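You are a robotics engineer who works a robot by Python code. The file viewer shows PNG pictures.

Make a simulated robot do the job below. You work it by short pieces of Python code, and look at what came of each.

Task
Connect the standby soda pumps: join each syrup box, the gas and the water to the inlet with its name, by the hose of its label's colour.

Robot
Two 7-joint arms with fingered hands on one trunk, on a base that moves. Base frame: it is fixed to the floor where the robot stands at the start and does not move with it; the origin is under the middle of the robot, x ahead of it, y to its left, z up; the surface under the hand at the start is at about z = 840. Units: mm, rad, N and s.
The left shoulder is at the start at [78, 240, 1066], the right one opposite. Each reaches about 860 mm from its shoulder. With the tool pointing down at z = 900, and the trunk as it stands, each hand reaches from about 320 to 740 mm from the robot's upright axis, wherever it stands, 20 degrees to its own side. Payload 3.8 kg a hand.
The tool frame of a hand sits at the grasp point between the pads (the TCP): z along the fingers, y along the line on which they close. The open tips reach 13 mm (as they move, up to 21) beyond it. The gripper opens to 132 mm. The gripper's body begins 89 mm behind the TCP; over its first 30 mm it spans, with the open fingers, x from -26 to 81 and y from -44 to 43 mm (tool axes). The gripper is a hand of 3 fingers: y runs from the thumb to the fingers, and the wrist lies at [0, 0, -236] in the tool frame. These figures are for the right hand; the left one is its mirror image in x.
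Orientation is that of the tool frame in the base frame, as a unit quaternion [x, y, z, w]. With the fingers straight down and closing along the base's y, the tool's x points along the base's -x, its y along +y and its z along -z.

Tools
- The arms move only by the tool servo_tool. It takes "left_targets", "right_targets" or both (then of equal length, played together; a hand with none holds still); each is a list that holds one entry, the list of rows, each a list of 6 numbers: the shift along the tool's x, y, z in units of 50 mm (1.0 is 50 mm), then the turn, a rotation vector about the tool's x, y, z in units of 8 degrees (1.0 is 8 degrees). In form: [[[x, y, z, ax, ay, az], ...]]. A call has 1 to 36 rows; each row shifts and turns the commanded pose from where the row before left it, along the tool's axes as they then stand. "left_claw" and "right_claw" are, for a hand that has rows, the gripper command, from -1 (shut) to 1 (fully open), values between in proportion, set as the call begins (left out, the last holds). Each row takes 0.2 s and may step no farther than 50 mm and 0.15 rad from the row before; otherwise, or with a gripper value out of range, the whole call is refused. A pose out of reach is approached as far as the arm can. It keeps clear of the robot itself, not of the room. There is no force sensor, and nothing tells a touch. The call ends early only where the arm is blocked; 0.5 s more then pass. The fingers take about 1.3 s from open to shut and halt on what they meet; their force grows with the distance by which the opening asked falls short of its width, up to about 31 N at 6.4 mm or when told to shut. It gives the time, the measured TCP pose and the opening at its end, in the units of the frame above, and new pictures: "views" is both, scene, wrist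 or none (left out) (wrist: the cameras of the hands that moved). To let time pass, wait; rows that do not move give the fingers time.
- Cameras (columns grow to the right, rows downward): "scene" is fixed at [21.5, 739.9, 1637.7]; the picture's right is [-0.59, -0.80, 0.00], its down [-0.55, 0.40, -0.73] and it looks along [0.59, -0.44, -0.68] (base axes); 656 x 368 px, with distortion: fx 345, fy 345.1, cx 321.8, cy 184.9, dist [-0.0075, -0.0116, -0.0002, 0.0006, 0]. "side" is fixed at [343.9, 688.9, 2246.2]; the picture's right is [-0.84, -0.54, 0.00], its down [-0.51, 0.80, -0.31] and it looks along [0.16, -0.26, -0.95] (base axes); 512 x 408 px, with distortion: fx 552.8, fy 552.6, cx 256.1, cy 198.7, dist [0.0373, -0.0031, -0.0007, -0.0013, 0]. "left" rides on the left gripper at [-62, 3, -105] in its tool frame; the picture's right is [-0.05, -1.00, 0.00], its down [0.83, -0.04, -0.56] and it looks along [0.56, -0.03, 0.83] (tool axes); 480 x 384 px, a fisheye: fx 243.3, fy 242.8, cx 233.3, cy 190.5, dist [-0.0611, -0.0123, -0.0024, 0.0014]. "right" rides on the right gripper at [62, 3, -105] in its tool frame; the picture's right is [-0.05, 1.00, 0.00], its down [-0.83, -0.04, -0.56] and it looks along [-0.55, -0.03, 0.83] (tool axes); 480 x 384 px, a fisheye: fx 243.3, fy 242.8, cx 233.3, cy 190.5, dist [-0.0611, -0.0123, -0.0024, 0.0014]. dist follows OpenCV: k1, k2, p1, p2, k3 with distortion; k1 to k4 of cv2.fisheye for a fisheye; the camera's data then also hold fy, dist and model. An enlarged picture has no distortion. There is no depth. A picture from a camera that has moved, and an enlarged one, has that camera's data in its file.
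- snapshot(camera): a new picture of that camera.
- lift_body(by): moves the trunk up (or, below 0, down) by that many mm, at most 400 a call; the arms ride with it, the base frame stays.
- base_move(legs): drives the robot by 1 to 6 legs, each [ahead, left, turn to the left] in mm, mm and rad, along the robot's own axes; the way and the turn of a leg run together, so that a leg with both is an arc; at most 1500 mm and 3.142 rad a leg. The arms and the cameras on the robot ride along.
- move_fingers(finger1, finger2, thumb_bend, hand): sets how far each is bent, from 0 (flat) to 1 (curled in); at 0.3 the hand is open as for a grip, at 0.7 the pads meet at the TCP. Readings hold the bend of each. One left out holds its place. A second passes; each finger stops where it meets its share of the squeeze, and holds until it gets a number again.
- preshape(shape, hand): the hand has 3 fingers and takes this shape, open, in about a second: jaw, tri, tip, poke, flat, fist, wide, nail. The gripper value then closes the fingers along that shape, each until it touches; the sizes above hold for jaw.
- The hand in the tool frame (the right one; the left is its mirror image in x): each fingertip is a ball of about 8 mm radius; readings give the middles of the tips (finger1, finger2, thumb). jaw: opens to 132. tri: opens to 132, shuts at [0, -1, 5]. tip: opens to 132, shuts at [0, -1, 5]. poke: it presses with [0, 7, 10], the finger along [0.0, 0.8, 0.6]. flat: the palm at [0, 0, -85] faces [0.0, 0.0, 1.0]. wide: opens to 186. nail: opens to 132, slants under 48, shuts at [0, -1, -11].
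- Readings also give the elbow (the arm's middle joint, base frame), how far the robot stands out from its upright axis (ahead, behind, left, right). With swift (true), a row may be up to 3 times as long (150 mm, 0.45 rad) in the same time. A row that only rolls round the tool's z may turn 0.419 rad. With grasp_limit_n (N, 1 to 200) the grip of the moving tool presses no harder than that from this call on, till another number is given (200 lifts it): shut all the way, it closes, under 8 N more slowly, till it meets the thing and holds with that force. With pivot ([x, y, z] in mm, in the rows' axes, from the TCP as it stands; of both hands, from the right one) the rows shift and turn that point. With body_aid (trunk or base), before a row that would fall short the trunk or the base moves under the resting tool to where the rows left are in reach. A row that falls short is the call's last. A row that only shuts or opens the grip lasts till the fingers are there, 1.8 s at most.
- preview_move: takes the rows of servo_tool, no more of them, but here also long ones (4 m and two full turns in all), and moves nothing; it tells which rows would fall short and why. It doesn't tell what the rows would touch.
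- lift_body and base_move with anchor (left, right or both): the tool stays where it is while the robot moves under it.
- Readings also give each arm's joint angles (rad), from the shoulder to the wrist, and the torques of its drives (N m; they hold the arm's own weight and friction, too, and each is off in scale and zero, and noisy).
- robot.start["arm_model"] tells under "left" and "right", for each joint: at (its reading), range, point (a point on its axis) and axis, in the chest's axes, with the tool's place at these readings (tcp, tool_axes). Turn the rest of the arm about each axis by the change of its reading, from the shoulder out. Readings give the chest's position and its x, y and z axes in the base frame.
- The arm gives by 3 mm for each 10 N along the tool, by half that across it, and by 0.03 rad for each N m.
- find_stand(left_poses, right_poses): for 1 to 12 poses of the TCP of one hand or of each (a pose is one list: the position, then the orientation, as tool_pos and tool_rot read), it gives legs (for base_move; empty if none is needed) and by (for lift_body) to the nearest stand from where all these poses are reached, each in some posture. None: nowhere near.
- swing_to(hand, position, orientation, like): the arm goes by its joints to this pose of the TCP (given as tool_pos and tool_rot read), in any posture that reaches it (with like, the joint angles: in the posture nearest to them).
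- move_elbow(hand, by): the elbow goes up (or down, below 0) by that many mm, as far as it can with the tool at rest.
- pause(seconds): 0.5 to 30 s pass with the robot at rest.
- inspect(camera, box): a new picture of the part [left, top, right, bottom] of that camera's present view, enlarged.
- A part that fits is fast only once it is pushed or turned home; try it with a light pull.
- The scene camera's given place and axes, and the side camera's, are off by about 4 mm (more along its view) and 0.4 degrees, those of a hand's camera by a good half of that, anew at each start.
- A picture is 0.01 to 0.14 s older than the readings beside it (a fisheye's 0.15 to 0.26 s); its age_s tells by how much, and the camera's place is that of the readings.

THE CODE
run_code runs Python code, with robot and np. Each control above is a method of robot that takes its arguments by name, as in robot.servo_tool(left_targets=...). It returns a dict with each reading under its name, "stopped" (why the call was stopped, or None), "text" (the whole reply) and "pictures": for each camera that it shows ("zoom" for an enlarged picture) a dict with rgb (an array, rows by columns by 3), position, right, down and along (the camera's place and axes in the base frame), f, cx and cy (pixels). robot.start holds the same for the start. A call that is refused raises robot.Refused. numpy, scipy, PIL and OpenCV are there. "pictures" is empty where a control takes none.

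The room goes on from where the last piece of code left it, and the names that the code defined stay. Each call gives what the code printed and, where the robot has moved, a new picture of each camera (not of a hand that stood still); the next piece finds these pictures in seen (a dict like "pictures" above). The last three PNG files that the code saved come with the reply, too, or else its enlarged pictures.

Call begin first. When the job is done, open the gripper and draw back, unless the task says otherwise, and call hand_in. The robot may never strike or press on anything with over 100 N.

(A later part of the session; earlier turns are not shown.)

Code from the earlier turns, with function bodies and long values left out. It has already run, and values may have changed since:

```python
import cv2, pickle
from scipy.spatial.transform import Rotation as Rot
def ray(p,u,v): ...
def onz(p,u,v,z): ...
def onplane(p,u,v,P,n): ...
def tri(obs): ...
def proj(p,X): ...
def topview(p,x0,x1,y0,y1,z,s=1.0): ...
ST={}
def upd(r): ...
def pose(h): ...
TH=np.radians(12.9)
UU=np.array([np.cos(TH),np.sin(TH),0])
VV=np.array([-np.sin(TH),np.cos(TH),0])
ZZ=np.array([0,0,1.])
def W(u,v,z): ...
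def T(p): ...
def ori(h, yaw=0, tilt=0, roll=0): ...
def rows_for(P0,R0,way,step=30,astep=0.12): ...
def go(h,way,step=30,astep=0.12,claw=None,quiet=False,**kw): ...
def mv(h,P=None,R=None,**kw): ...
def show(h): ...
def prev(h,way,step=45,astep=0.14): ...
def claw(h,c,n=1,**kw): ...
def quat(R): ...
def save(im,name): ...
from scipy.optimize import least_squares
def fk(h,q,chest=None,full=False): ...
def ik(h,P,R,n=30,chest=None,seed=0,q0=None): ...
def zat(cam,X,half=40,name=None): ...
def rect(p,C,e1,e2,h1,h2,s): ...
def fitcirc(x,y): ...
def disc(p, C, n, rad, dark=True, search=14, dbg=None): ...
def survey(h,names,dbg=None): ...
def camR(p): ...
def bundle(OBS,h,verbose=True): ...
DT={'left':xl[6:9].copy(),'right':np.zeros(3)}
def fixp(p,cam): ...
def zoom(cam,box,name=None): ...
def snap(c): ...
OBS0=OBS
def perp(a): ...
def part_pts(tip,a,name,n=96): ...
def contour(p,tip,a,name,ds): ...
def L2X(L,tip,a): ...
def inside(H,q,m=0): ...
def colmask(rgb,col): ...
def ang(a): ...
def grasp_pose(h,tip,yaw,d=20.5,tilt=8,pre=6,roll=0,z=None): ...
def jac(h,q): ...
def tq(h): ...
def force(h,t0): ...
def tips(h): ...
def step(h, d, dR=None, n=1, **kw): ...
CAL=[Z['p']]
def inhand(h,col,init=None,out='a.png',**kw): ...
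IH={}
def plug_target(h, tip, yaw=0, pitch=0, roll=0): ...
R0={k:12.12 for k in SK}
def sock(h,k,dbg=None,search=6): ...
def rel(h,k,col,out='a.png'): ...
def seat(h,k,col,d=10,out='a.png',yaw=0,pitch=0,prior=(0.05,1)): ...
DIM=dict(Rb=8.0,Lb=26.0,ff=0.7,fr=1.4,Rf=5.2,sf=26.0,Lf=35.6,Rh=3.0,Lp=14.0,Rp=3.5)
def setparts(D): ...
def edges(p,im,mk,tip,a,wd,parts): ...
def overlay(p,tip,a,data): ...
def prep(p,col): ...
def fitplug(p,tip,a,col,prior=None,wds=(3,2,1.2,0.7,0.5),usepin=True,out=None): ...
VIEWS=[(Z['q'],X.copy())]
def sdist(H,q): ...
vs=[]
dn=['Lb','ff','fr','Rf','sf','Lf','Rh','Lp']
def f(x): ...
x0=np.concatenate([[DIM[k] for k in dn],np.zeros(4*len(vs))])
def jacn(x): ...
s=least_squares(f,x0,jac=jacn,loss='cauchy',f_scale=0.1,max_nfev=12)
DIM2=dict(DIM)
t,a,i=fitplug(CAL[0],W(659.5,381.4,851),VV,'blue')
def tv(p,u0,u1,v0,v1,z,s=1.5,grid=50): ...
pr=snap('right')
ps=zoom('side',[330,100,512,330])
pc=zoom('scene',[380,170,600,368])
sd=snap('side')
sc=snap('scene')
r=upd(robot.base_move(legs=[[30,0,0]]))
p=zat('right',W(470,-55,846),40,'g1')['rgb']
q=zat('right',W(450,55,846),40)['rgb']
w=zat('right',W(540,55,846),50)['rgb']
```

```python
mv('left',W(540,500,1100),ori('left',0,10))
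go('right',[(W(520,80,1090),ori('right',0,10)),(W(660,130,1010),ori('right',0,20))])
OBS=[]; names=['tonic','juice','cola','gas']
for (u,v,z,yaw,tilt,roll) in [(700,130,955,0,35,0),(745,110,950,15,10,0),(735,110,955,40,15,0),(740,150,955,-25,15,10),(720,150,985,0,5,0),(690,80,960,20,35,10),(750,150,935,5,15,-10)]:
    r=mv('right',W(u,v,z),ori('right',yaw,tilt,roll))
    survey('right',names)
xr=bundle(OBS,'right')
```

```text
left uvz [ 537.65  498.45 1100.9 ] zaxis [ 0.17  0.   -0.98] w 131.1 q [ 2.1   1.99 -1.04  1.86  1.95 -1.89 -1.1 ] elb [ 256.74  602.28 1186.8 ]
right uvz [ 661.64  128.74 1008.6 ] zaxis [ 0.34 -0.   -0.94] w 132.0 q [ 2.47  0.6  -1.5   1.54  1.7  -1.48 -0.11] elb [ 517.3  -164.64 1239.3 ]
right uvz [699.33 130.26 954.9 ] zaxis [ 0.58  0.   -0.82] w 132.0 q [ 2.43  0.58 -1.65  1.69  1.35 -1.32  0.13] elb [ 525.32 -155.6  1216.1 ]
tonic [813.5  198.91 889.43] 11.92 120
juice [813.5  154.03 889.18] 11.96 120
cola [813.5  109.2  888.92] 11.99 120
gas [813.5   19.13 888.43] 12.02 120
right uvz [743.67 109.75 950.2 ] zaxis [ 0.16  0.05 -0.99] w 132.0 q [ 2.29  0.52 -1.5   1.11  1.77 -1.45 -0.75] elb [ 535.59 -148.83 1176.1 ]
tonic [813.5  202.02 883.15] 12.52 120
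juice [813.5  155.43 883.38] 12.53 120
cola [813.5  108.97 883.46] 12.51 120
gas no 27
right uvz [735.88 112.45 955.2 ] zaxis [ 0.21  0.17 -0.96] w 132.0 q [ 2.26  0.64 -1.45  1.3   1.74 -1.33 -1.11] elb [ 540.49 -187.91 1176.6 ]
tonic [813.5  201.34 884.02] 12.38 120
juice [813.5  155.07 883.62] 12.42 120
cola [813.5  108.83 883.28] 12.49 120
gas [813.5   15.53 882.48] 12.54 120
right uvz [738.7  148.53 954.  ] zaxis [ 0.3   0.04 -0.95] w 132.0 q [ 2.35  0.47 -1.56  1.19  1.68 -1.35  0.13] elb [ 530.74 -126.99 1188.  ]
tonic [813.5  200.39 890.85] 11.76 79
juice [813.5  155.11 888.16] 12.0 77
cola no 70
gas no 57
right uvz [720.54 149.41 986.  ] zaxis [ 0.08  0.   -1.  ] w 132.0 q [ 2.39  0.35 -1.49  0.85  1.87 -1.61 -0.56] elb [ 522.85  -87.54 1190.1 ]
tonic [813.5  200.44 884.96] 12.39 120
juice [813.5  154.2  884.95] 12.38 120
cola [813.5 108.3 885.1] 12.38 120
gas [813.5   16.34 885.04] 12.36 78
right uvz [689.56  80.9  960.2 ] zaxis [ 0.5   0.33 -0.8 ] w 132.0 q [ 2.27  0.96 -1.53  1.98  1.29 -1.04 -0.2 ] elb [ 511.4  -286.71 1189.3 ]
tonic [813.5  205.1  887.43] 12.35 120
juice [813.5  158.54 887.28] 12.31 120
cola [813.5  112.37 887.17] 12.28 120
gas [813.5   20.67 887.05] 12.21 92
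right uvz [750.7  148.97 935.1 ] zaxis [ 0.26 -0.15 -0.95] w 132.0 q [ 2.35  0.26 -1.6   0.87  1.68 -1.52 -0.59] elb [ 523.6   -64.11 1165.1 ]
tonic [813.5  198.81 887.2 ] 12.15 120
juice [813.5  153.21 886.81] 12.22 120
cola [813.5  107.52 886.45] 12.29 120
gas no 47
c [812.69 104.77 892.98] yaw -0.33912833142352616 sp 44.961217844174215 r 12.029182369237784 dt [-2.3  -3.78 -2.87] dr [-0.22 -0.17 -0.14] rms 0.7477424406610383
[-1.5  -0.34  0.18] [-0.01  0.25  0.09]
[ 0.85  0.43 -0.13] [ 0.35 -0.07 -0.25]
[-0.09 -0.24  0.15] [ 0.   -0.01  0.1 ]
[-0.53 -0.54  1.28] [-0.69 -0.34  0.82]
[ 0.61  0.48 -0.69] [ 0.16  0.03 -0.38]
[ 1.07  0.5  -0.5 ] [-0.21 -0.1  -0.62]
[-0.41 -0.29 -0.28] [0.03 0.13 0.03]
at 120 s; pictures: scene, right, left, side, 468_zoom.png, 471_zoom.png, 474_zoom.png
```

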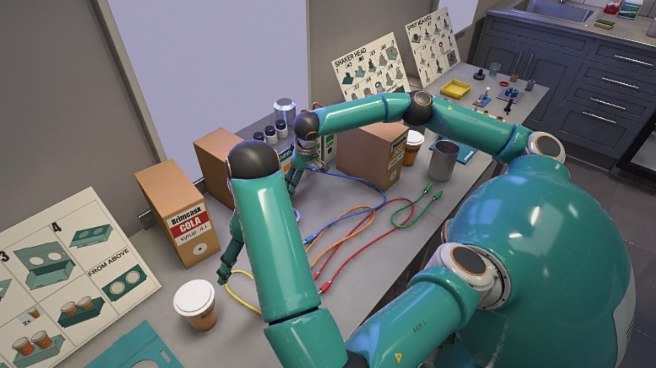

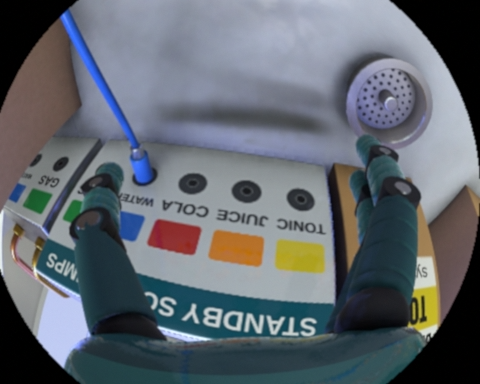

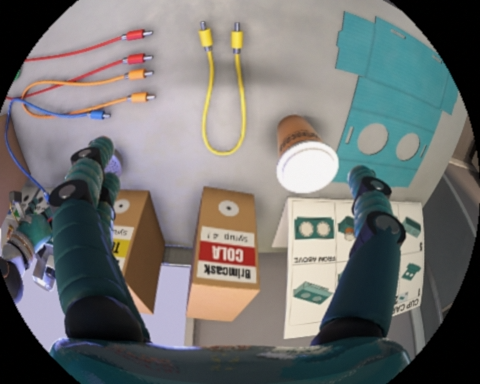

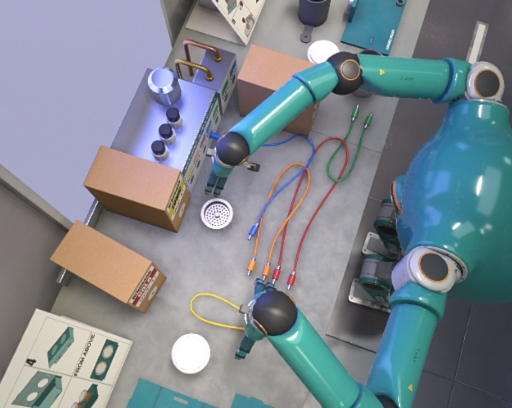

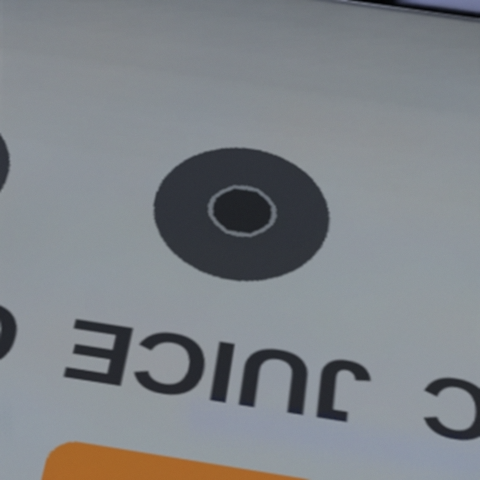

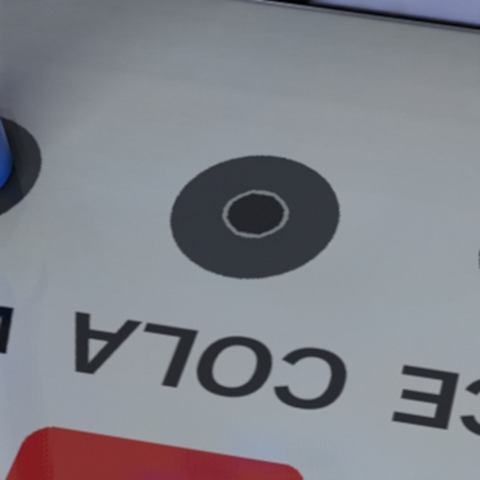

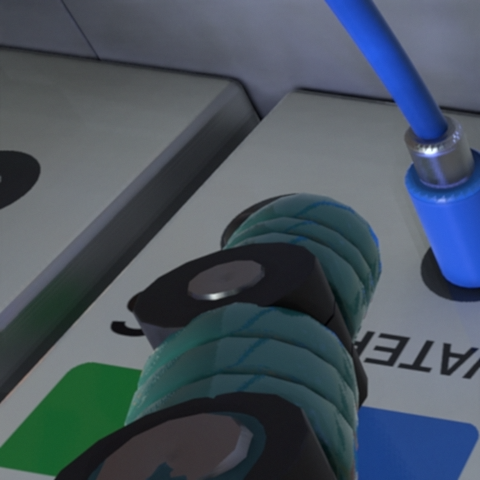

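```python
DT['right']=xr[6:9].copy()
for k in ['tonic','juice','cola','water','gas']: R0[k]=12.2
def find(cam,X,yaw,col,half=45,out='a.png',z=851.5):
    # coarse search for a lying plug near body centre X, then a fit
    p=zat(cam,X,half,'f'); s=4; h=34
    im=rect(p,np.array([X[0],X[1],z]),-VV,-UU,h,h,s); m=colmask(im,col)
    best=None
    for dy in range(-24,25,3):
        y=np.radians(yaw+dy); gx,gy=np.meshgrid(np.arange(-20*s,20*s+1)/s,np.arange(-20*s,20*s+1)/s)
        al=-gy*np.cos(y)-gx*np.sin(y); ac=gy*np.sin(y)-gx*np.cos(y)
        K=((np.abs(al)<13)&(np.abs(ac)<8))*1.0-0.7*((np.abs(al)<17)&(np.abs(ac)<11)&~((np.abs(al)<14)&(np.abs(ac)<8.5)))
        c=cv2.filter2D(m,-1,K.astype(np.float32),borderType=cv2.BORDER_CONSTANT); j=np.unravel_index(c.argmax(),c.shape)
        if best is None or c[j]>best[0]: best=(c[j],j,y)
    _,j,y=best; C=np.array([X[0],X[1],z])-VV*(j[1]/s-h)-UU*(j[0]/s-h); a=np.cos(y)*UU+np.sin(y)*VV
    t,a,i=fitplug(p,C+27*a,a,col,prior=(0.1,2),out=out)
    c=t-27*a; c=onz(p,*proj(p,c)[0],z)
    print('found',col,'centre',T(c),'fit z',round((t-27*a)[2],1),'yaw,pitch',ang(a),i)
    return c,ang(a)[0]
def gpose(h,c,yaw,d=21,tilt=3,pre=6,roll=None,z=None):
    if roll is None: roll=3 if h=='right' else -3
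    a=Rot.from_euler('z',TH+np.radians(yaw)).apply([1,0,0])
    R=ori(h,yaw+(-pre if h=='left' else pre),tilt,roll)
    cc=c-(d-13)*a; P=cc-4.5*R[:,2]+(R[:,2]@a)*4.5*a
    if z is not None: P[2]=z
    return P,R
def tipov(h,out):
    p=zat(h,pose(h)[0],70); im=p['rgb'].copy()
    for x in tips(h):
        u,v=proj(p,x)[0]; cv2.circle(im,(int(u),int(v)),int(8*p['f']/np.linalg.norm(x-p['position'])),(255,255,255),1)
    save(cv2.resize(im,None,fx=1.5,fy=1.5),out)
go('right',[(W(660,100,1010),ori('right',0,10)),(W(490,30,1040),ori('right',-20,5)),(W(440,-90,990),ori('right',-75,3))],claw=-0.55)
P,R=gpose('right',W(420,-140,851),-92,z=895); mv('right',P,R)
c,yw=find('right',W(420,-140,851),-92,'green',half=60)
tipov('right','b.png')
```

```text
right uvz [439.26 -91.06 987.6 ] zaxis [ 0.03 -0.05 -1.  ] w 30.3 q [ 2.62  1.34 -1.57  2.47  2.14 -1.44  1.32] elb [ 414.71 -373.82 1261.  ]
right uvz [435.85 -97.87 969.3 ] zaxis [ 0.02 -0.06 -1.  ] w 30.3 q [ 2.83  1.34 -1.88  2.51  2.12 -1.28  1.3 ] elb [ 390.71 -369.76 1288.  ]
found green centre [ 422.59 -138.04  851.5 ] fit z 846.4 yaw,pitch [-96.42   4.46] {'n': 189, 'inl': 181, 'med': 0.061}
at 126 s; pictures: scene, right, side, a.png, b.png
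```

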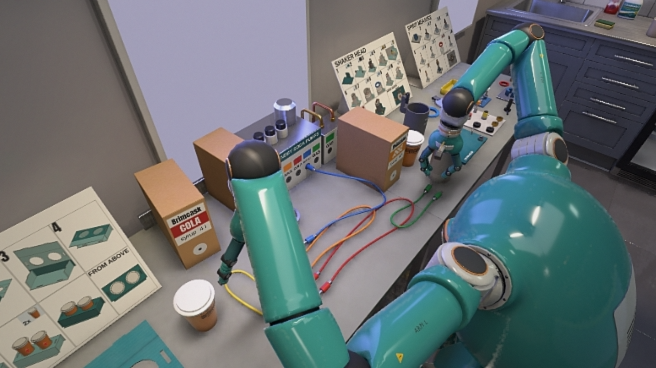

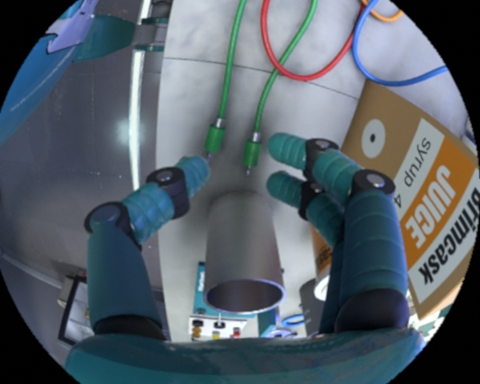

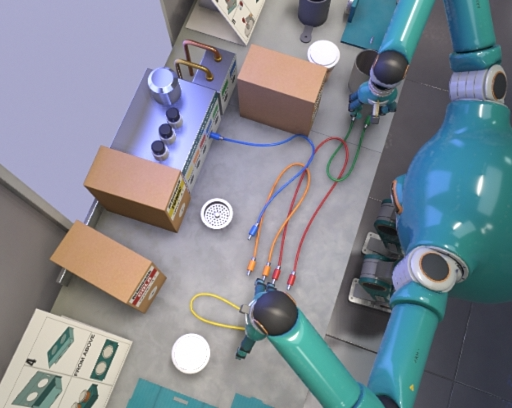

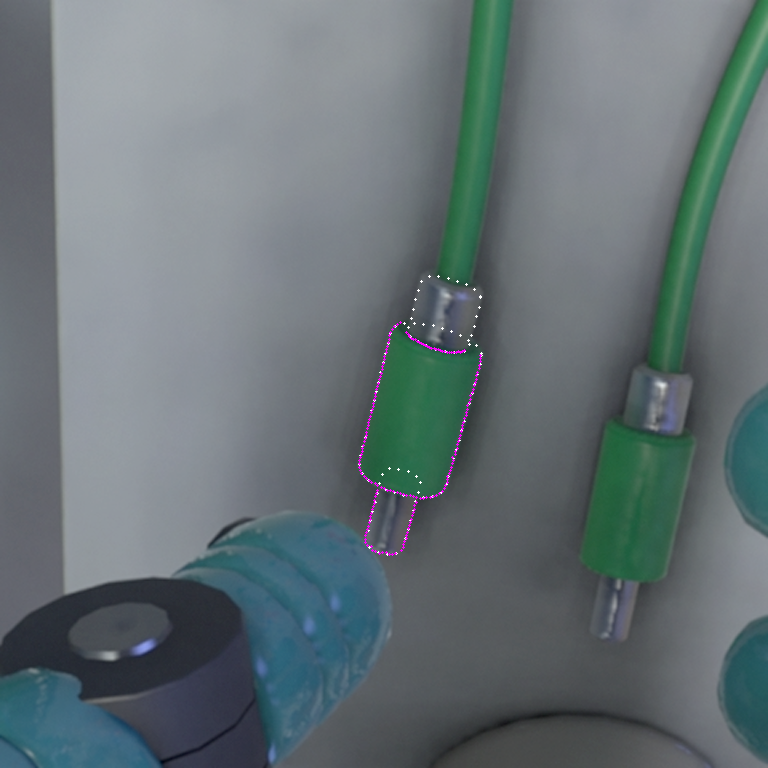

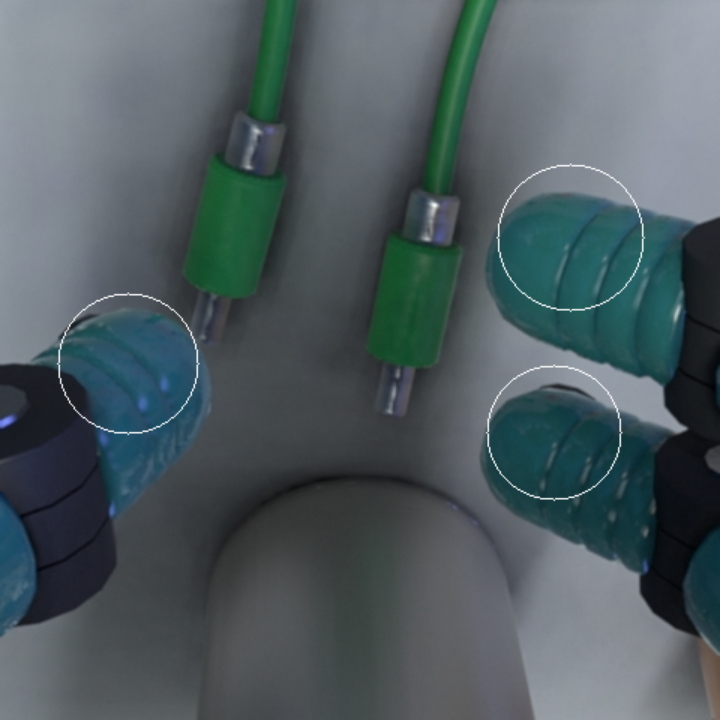

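```python
_go0=go
def go(h,way,**kw):
    r=_go0(h,way,**kw); P,R=pose(h); Pt=[w[0] for w in way if w[0] is not None]
    if Pt and np.linalg.norm(P-Pt[-1])>5: print('!!! SHORT by',T(P-Pt[-1]), r['text'][:200]); raise RuntimeError('short')
    return r
r=upd(robot.base_move(legs=[[-70,0,0]])); print(r['stopped'],T([*ST['robot x, y, heading'][:2],0]))
claw('left',-0.55,6)
DT0={k:v.copy() for k,v in DT.items()}
ims=[]
for h in ['left','right']:
    p=zat(h,pose(h)[0]+pose(h)[1][:,2]*4,62); im=cv2.resize(p['rgb'],None,fx=1.8,fy=1.8); P,R=pose(h)
    for off,cl in [(0,(255,255,255)),(3,(255,255,0))]:
        for x in tips(h):
            x=x+off*p['down']; d=x-p['position']; e1,e2=perp(d/np.linalg.norm(d)); th=np.linspace(0,6.28,50)
            for u,v in proj(p,x+8*(np.cos(th)[:,None]*e1+np.sin(th)[:,None]*e2)): cv2.circle(im,(int(u*1.8),int(v*1.8)),1,cl,-1)
    ims.append(im); print(ST[h+'_fingertips'])
save(np.hstack(ims),'b.png')
```

```text
None [70.35 62.57  0.  ]
[[-12.6, 23.4, 5.1], [12.1, 22.8, 4.9], [-0.7, -22.9, 3.5]]
[[11.6, 23.0, 5.4], [-12.0, 22.8, 5.5], [-0.1, -24.6, 4.1]]
at 131 s; pictures: scene, right, left, side, b.png
```

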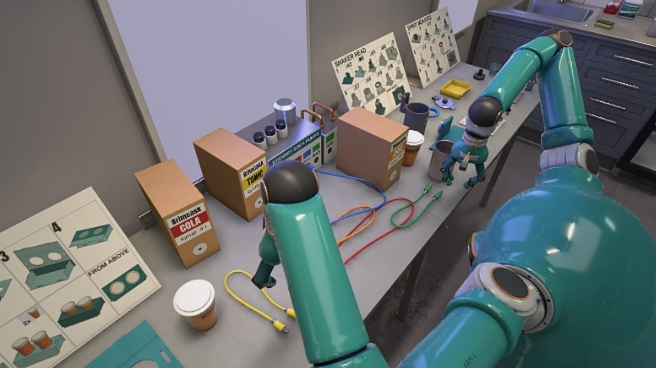

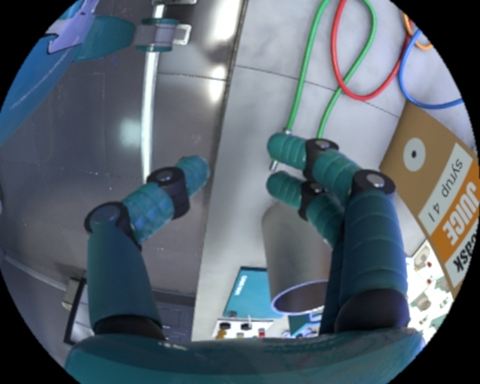

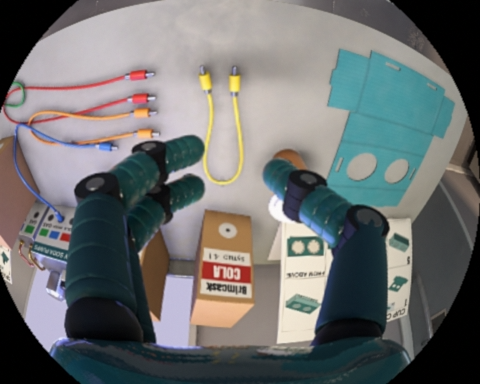

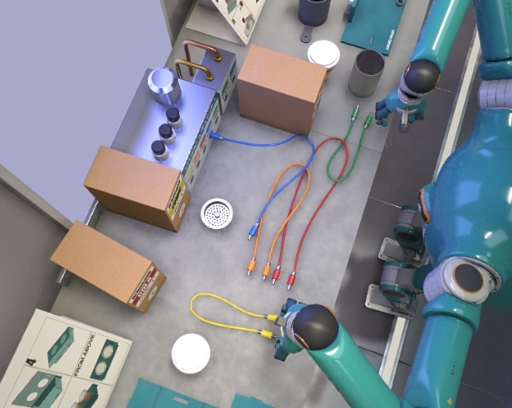

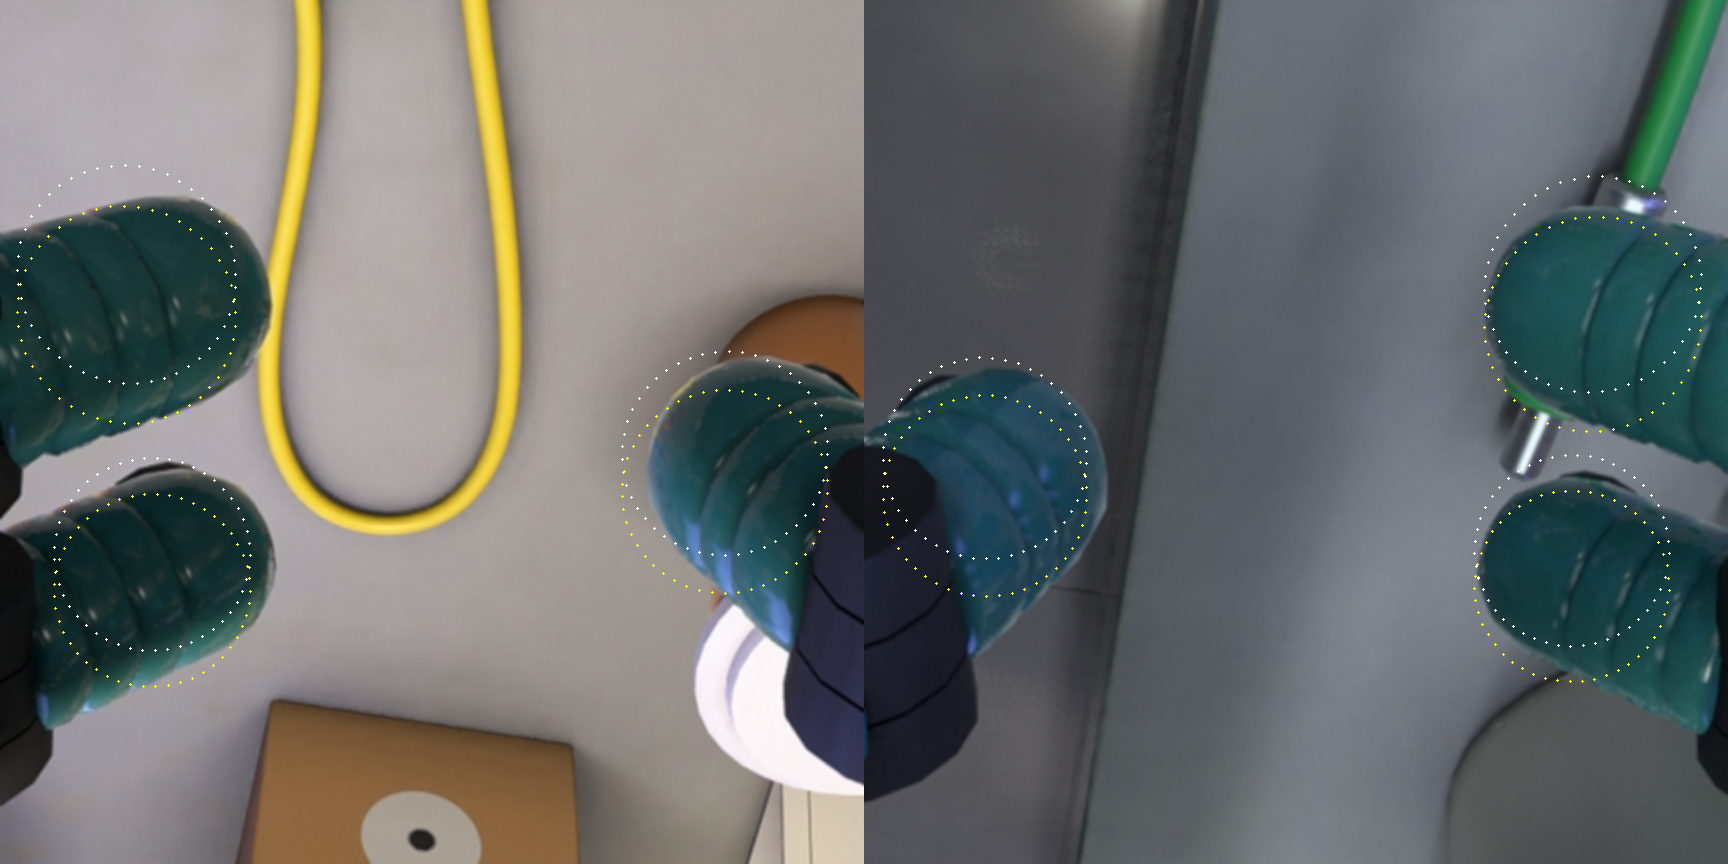

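```python
DT['left']=np.array([1.63,1.58,-0.72]); DT['right']=np.array([-0.94,-4.42,-1.97])
def hover(h,c,yw,col,z=885,**kw):
    P,R=gpose(h,c,yw,z=z,**kw); mv(h,P,R,step=20)
    return find(h,c,yw,col,half=48)
def descend(h,c,yw,col,fmax=6,**kw):
    P,R=gpose(h,c,yw,z=863,**kw); mv(h,P,R,step=10,quiet=True); t0=tq(h)
    c,yw=find(h,c,yw,col,half=52)
    P,R=gpose(h,c,yw,z=859,**kw); mv(h,P,R,step=10,quiet=True)
    for i in range(8):
        step(h,[0,0,-1.5]); F=force(h,t0); print(T(pose(h)[0]),tips(h)[:,2],F)
        if F[2]<-fmax: break
    c,yw=find(h,c,yw,col,half=52)
    a=Rot.from_euler('z',TH+np.radians(yw)).apply([1,0,0]); e=np.cross(ZZ,a); tp=tips(h)-c
    print('tips rel. body centre (along,left,up)',np.round(np.stack([tp@a,tp@e,tp[:,2]],1),1).tolist())
    return c,yw,t0
mv('right',W(420,-120,960),ori('right',-90,3))
c,yw=hover('right',W(422,-138,851.5),-96,'green',z=890)
c,yw,t0=descend('right',c,yw,'green')
```

```text
right uvz [ 420.74 -118.62  958.8 ] zaxis [-0.   -0.05 -1.  ] w 30.3 q [ 2.64  1.39 -1.82  2.36  2.04 -1.38  1.36] elb [ 334.31 -390.7  1252.8 ]
right uvz [ 422.91 -131.53  890.1 ] zaxis [ 0.06 -0.05 -1.  ] w 30.3 q [ 2.5   1.39 -1.92  2.47  1.75 -1.24  1.49] elb [ 350.8  -393.96 1226.5 ]
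found green centre [ 422.97 -136.03  851.5 ] fit z 848.2 yaw,pitch [-96.35   4.31] {'n': 194, 'inl': 181, 'med': 0.047}
found green centre [ 423.6  -135.39  851.5 ] fit z 850.0 yaw,pitch [-96.27   3.07] {'n': 198, 'inl': 170, 'med': 0.032}
[ 425.42 -127.29  856.5 ] [851.84 852.98 850.99] [ 0.02 -0.21 -0.07]
[ 424.83 -126.74  855.8 ] [851.14 852.28 850.29] [-0.02 -0.22  0.  ]
[ 425.   -126.88  855.4 ] [850.67 851.81 849.96] [ 1.32 -0.77 -4.72]
[ 424.78 -126.94  855.6 ] [850.85 851.92 850.22] [ 1.74 -1.36 -5.34]
[ 423.82 -127.13  855.8 ] [851.   852.1  850.25] [  2.96  -0.06 -12.79]
found green centre [ 422.31 -134.28  851.5 ] fit z 848.4 yaw,pitch [-96.25   2.38] {'n': 190, 'inl': 161, 'med': 0.042}
tips rel. body centre (along,left,up) [[-21.0, 22.7, -0.5], [2.5, 24.9, 0.6], [-4.2, -21.9, -1.2]]
at 137 s; pictures: scene, right, side, a.png
```

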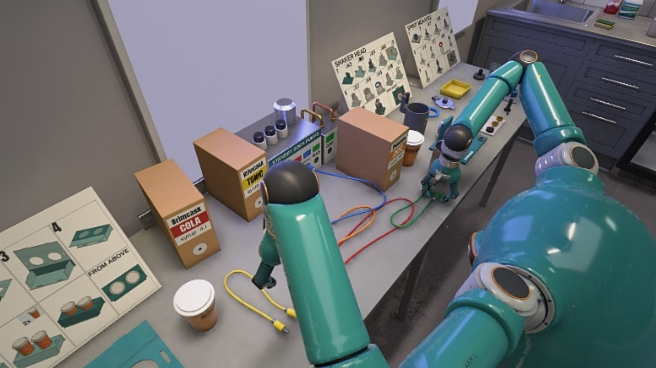

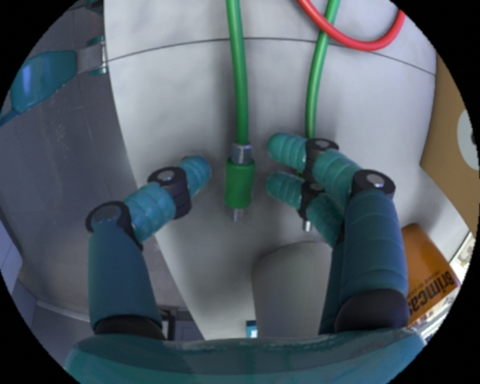

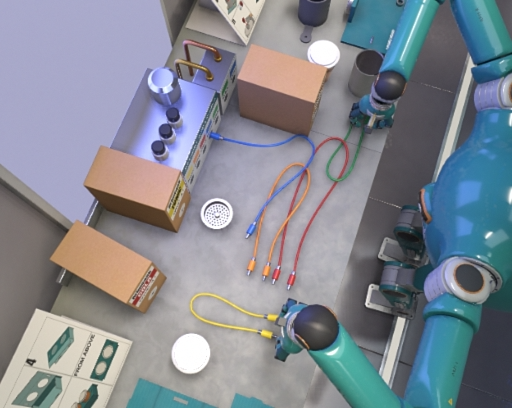

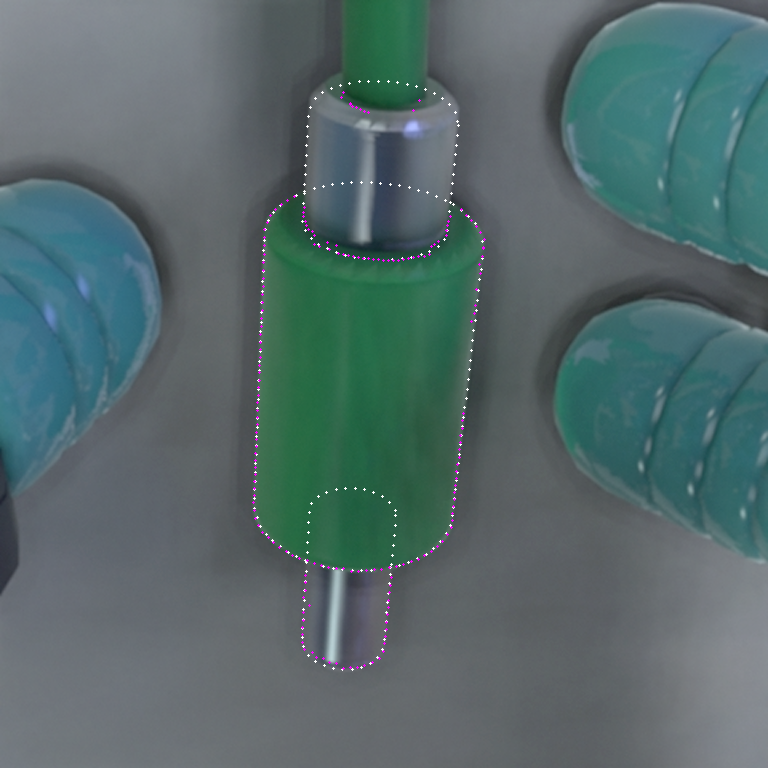

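```python
def grab(h,c,yw,col,t0,up=1.0):
    step(h,[0,0,up]); claw(h,-1,3); print('w',ST[h+'_gripper_width'],force(h,t0))
    P,R=pose(h); a=Rot.from_euler('z',TH+np.radians(yw)).apply([1,0,0])
    inhand(h,col,(R.T@(c+27*a-P),R.T@a),'b.png')
    step(h,[0,0,25],n=2); inhand(h,col); print('w',ST[h+'_gripper_width'])
grab('right',c,yw,'green',t0)
```

```text
w 11.8 [ 1.21 -0.21 -3.34]
tip tool [-35.45  -5.72   5.92] yaw,pitch tool [-5.18  2.62] | world [ 418.74 -163.77  849.12] [-95.49   0.2 ] {'n': 137, 'inl': 109, 'med': 0.049} [[11.6, 10.5, 3.8], [-12.0, 10.5, 4.9], [0.1, -12.8, 2.5]]
tip tool [-36.77  -3.86   8.54] yaw,pitch tool [-4.6   0.44] | world [ 420.99 -165.51  871.58] [-95.04   2.42] {'n': 150, 'inl': 105, 'med': 0.089} [[12.2, 10.8, 5.9], [-12.0, 10.5, 4.9], [0.1, -12.8, 2.5]]
w 11.8
at 141 s; pictures: scene, right, side, b.png, a.png
```

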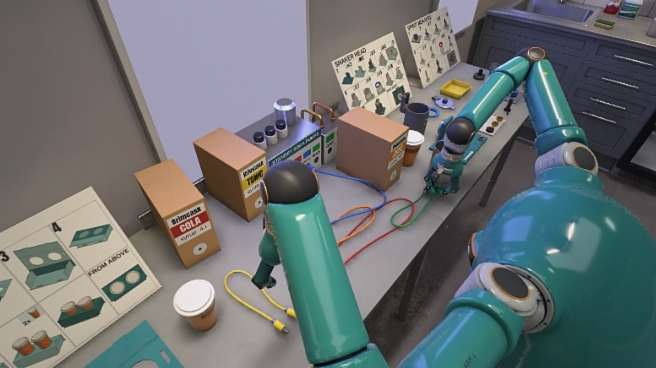

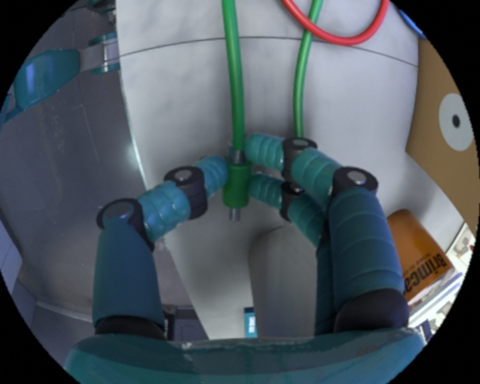

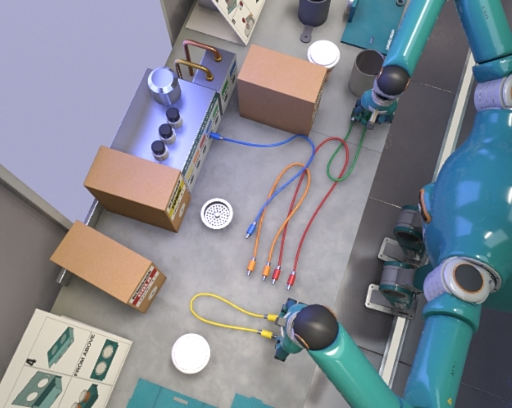

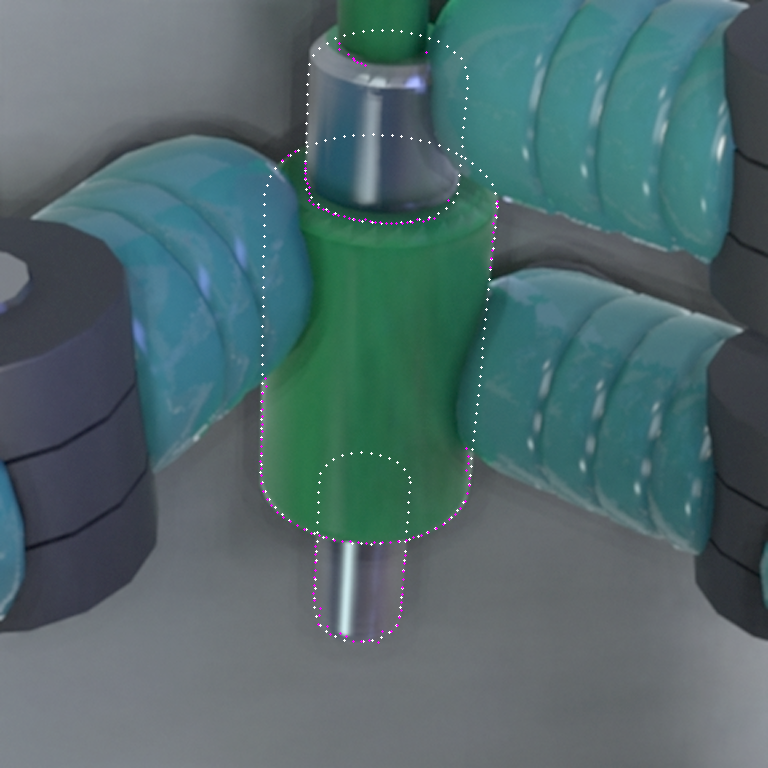

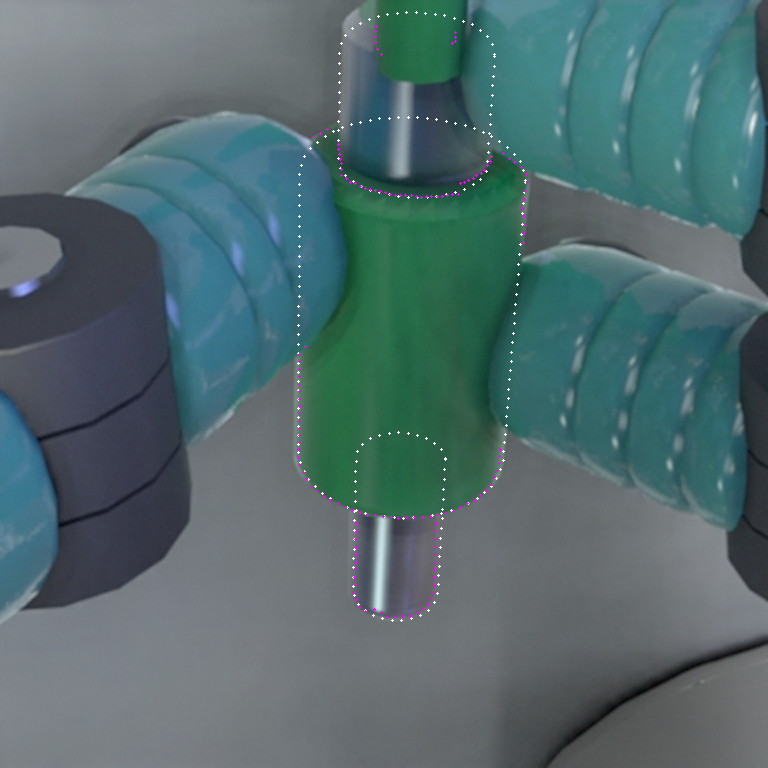

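```python
P,R=pose('right')
go('right',[(W(440,-90,930),R),(W(450,0,960),ori('right',-85,3,3))],step=15)
print(ST['right_gripper_width'])
r=robot.snapshot(camera='right'); print(r.keys())
save(zoom('scene',[300,150,460,260])['rgb'],'a.png')
```

```text
right uvz [449.78   1.01 958.2 ] zaxis [ 0.05 -0.04 -1.  ] w 11.8 q [ 2.62  0.98 -1.74  2.14  2.03 -1.28  1.47] elb [ 401.25 -271.33 1276.6 ]
11.8
dict_keys(['stopped', 'text', 'taken', 'pictures'])
at 144 s; pictures: scene, right, side, a.png
```

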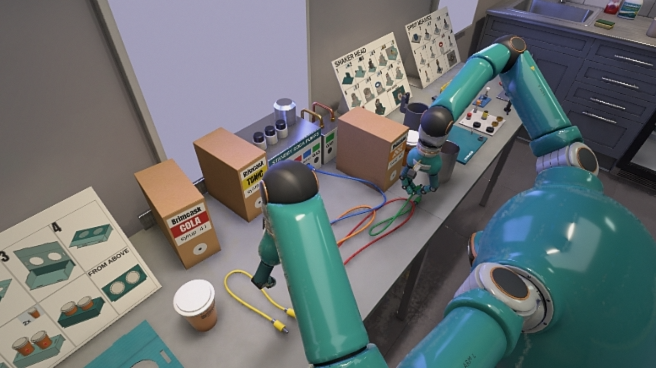

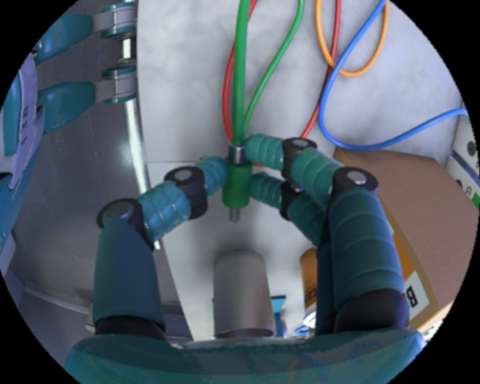

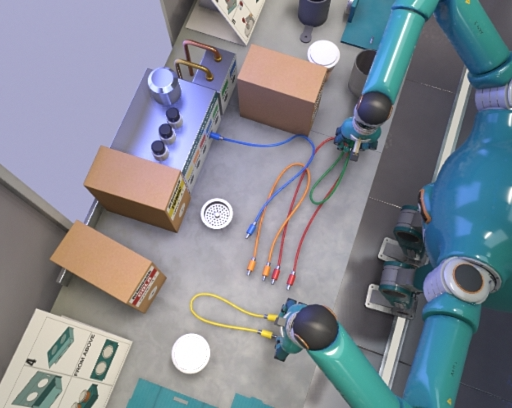

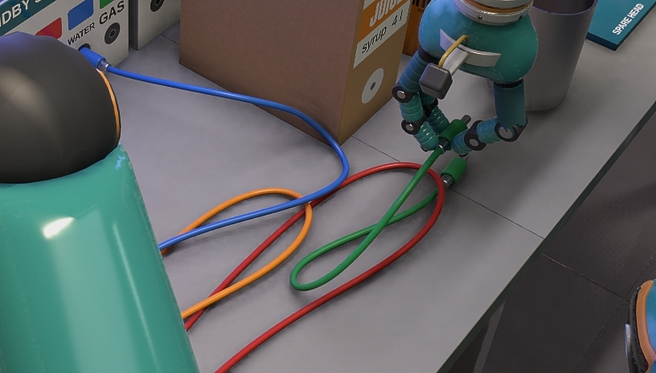

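```python
go('right',[(W(460,130,985),ori('right',-85,3,3))],step=15)
print(ST['right_gripper_width'])
save(zoom('scene',[300,150,460,260])['rgb'],'a.png')
```

```text
right uvz [458.04 129.82 985.8 ] zaxis [ 0.07 -0.05 -1.  ] w 11.8 q [ 2.66  0.59 -1.65  1.75  2.12 -1.36  1.49] elb [ 417.08 -149.38 1283.5 ]
11.8
at 146 s; pictures: scene, right, side, a.png
```

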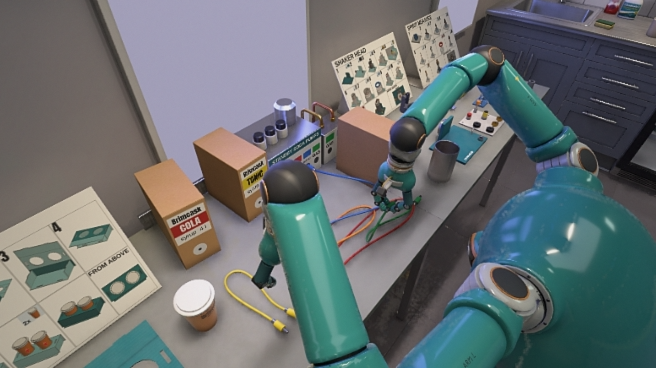

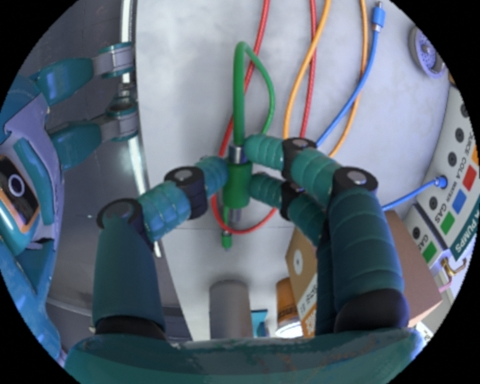

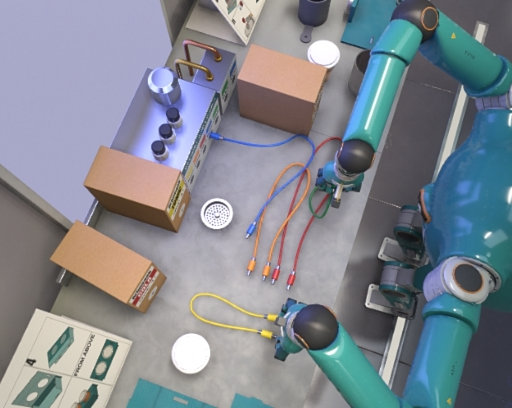

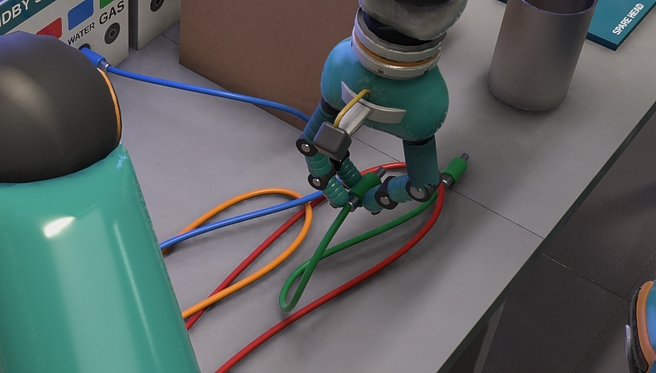

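```python
go('right',[(W(520,140,1050),ori('right',-35,20,0)),(W(600,180,1120),ori('right',10,40,0))],step=15,astep=0.08)
print(ST['right_gripper_width'])
save(zoom('scene',[300,130,460,260])['rgb'],'a.png')
```

```text
right uvz [ 601.36  179.99 1119.9 ] zaxis [ 0.63  0.11 -0.77] w 11.8 q [ 2.66  0.57 -1.48  1.54  1.53 -1.42 -0.17] elb [ 414.13 -141.63 1291.7 ]
11.8
at 151 s; pictures: scene, right, side, a.png
```

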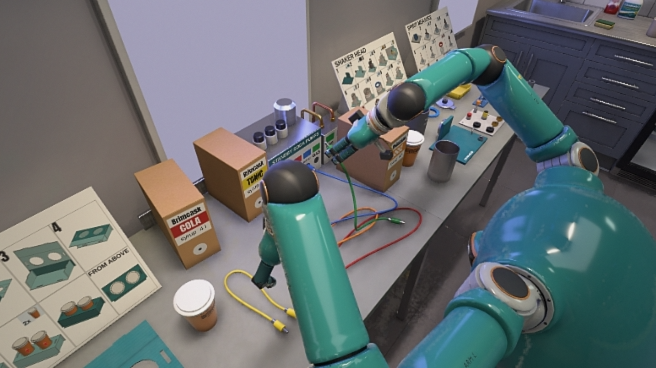

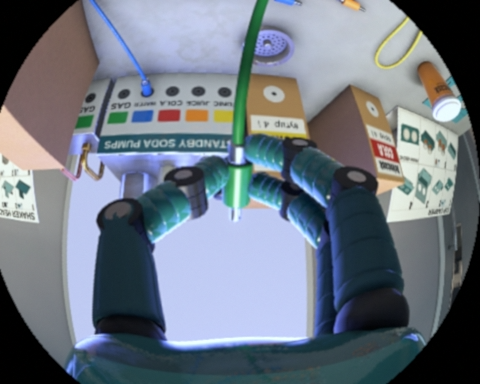

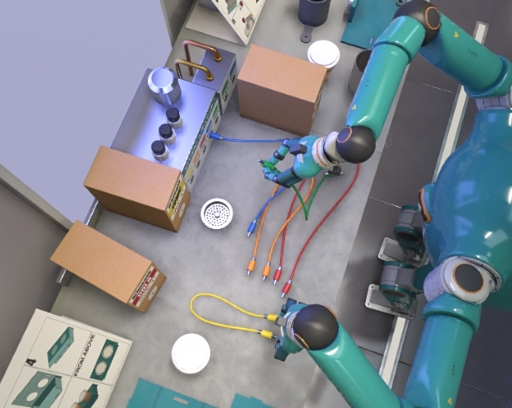

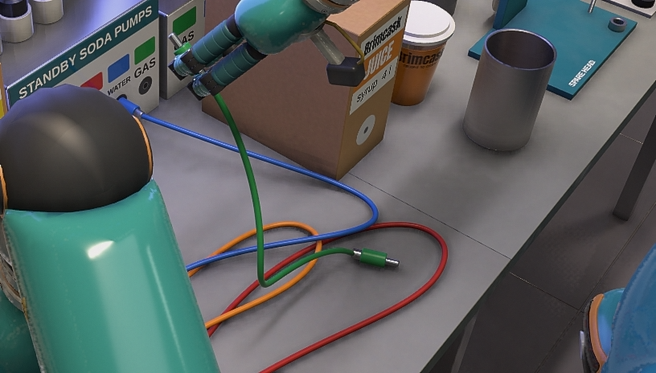

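```python
# fixed mount of each hand camera, so that in-hand poses come from one reading
MT={}
for h in ['left','right']:
    ob=[o for o in (OBS0+OBS) if o['h']==h]; seen_=set(); ts=[];rs=[]
    for o in ob:
        if tuple(o['P']) in seen_: continue
        seen_.add(tuple(o['P'])); ts.append(o['R'].T@(o['p']['position']-o['P'])); rs.append(o['R'].T@camR(o['p']))
    print(h,np.mean(ts,0),np.std(ts,0))
    MT[h]=(np.array([62 if h=='right' else -62,3,-105.])+DT[h],Rot.from_matrix(rs).mean().as_matrix())
def toolof(h,p):
    R=camR(p)@MT[h][1].T; return p['position']-R@MT[h][0],R
def inhand(h,col,init=None,out='a.png',**kw):
    P,R=pose(h); fx=1 if h=='left' else -1
    tl,al=init if init is not None else IH.get(h)
    p=zat(h,P+R@(tl-24*al),52,'ih'); P,R=toolof(h,p)
    t,a,i=fitplug(p,P+R@tl,R@al,col,out=out,**kw)
    IH[h]=(R.T@(t-P),R.T@a)
    print('tip tool',IH[h][0],'yaw,pitch tool',np.degrees([np.arctan2(IH[h][1][1],fx*IH[h][1][0]),np.arcsin(IH[h][1][2])]),'| world',T(t),ang(a),i,'w',ST[h+'_gripper_width'])
    return t,a
go('right',[(W(630,130,1040),ori('right',6,20,0))],step=15,astep=0.08)
r=upd(robot.base_move(legs=[[68,0,0]])); print(r['stopped'],T([*ST['robot x, y, heading'][:2],0]))
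go('right',[plug_target('right',W(765,75,965),0)],step=15,astep=0.08)
inhand('right','green')
pr=snap('right'); save(tv(pr,600,860,-150,150,842,3),'b.png')
save(zoom('scene',[300,130,460,260])['rgb'],'c.png')
```

```text
left [ -62.62    2.86 -104.55] [0.67 0.53 0.71]
right [  61.92    2.38 -105.02] [0.61 0.81 1.1 ]
right uvz [ 630.44  127.78 1039.3 ] zaxis [ 0.34  0.04 -0.94] w 11.8 q [ 2.48  0.59 -1.49  1.37  1.73 -1.47 -0.37] elb [ 445.92 -160.5  1236.4 ]
None [140.92  61.18   0.  ]
right uvz [728.01  77.22 973.2 ] zaxis [ 0.01  0.   -1.  ] w 11.7 q [ 2.31  0.53 -1.47  1.    1.88 -1.63 -0.68] elb [ 533.69 -152.19 1179.8 ]
tip tool [-34.93  -5.4    5.02] yaw,pitch tool [-4.88 -1.33] | world [762.83  74.74 968.49] [-0.09  1.87] {'n': 120, 'inl': 109, 'med': 0.07} w 11.7
at 158 s; pictures: scene, right, left, side, a.png, b.png, c.png
```

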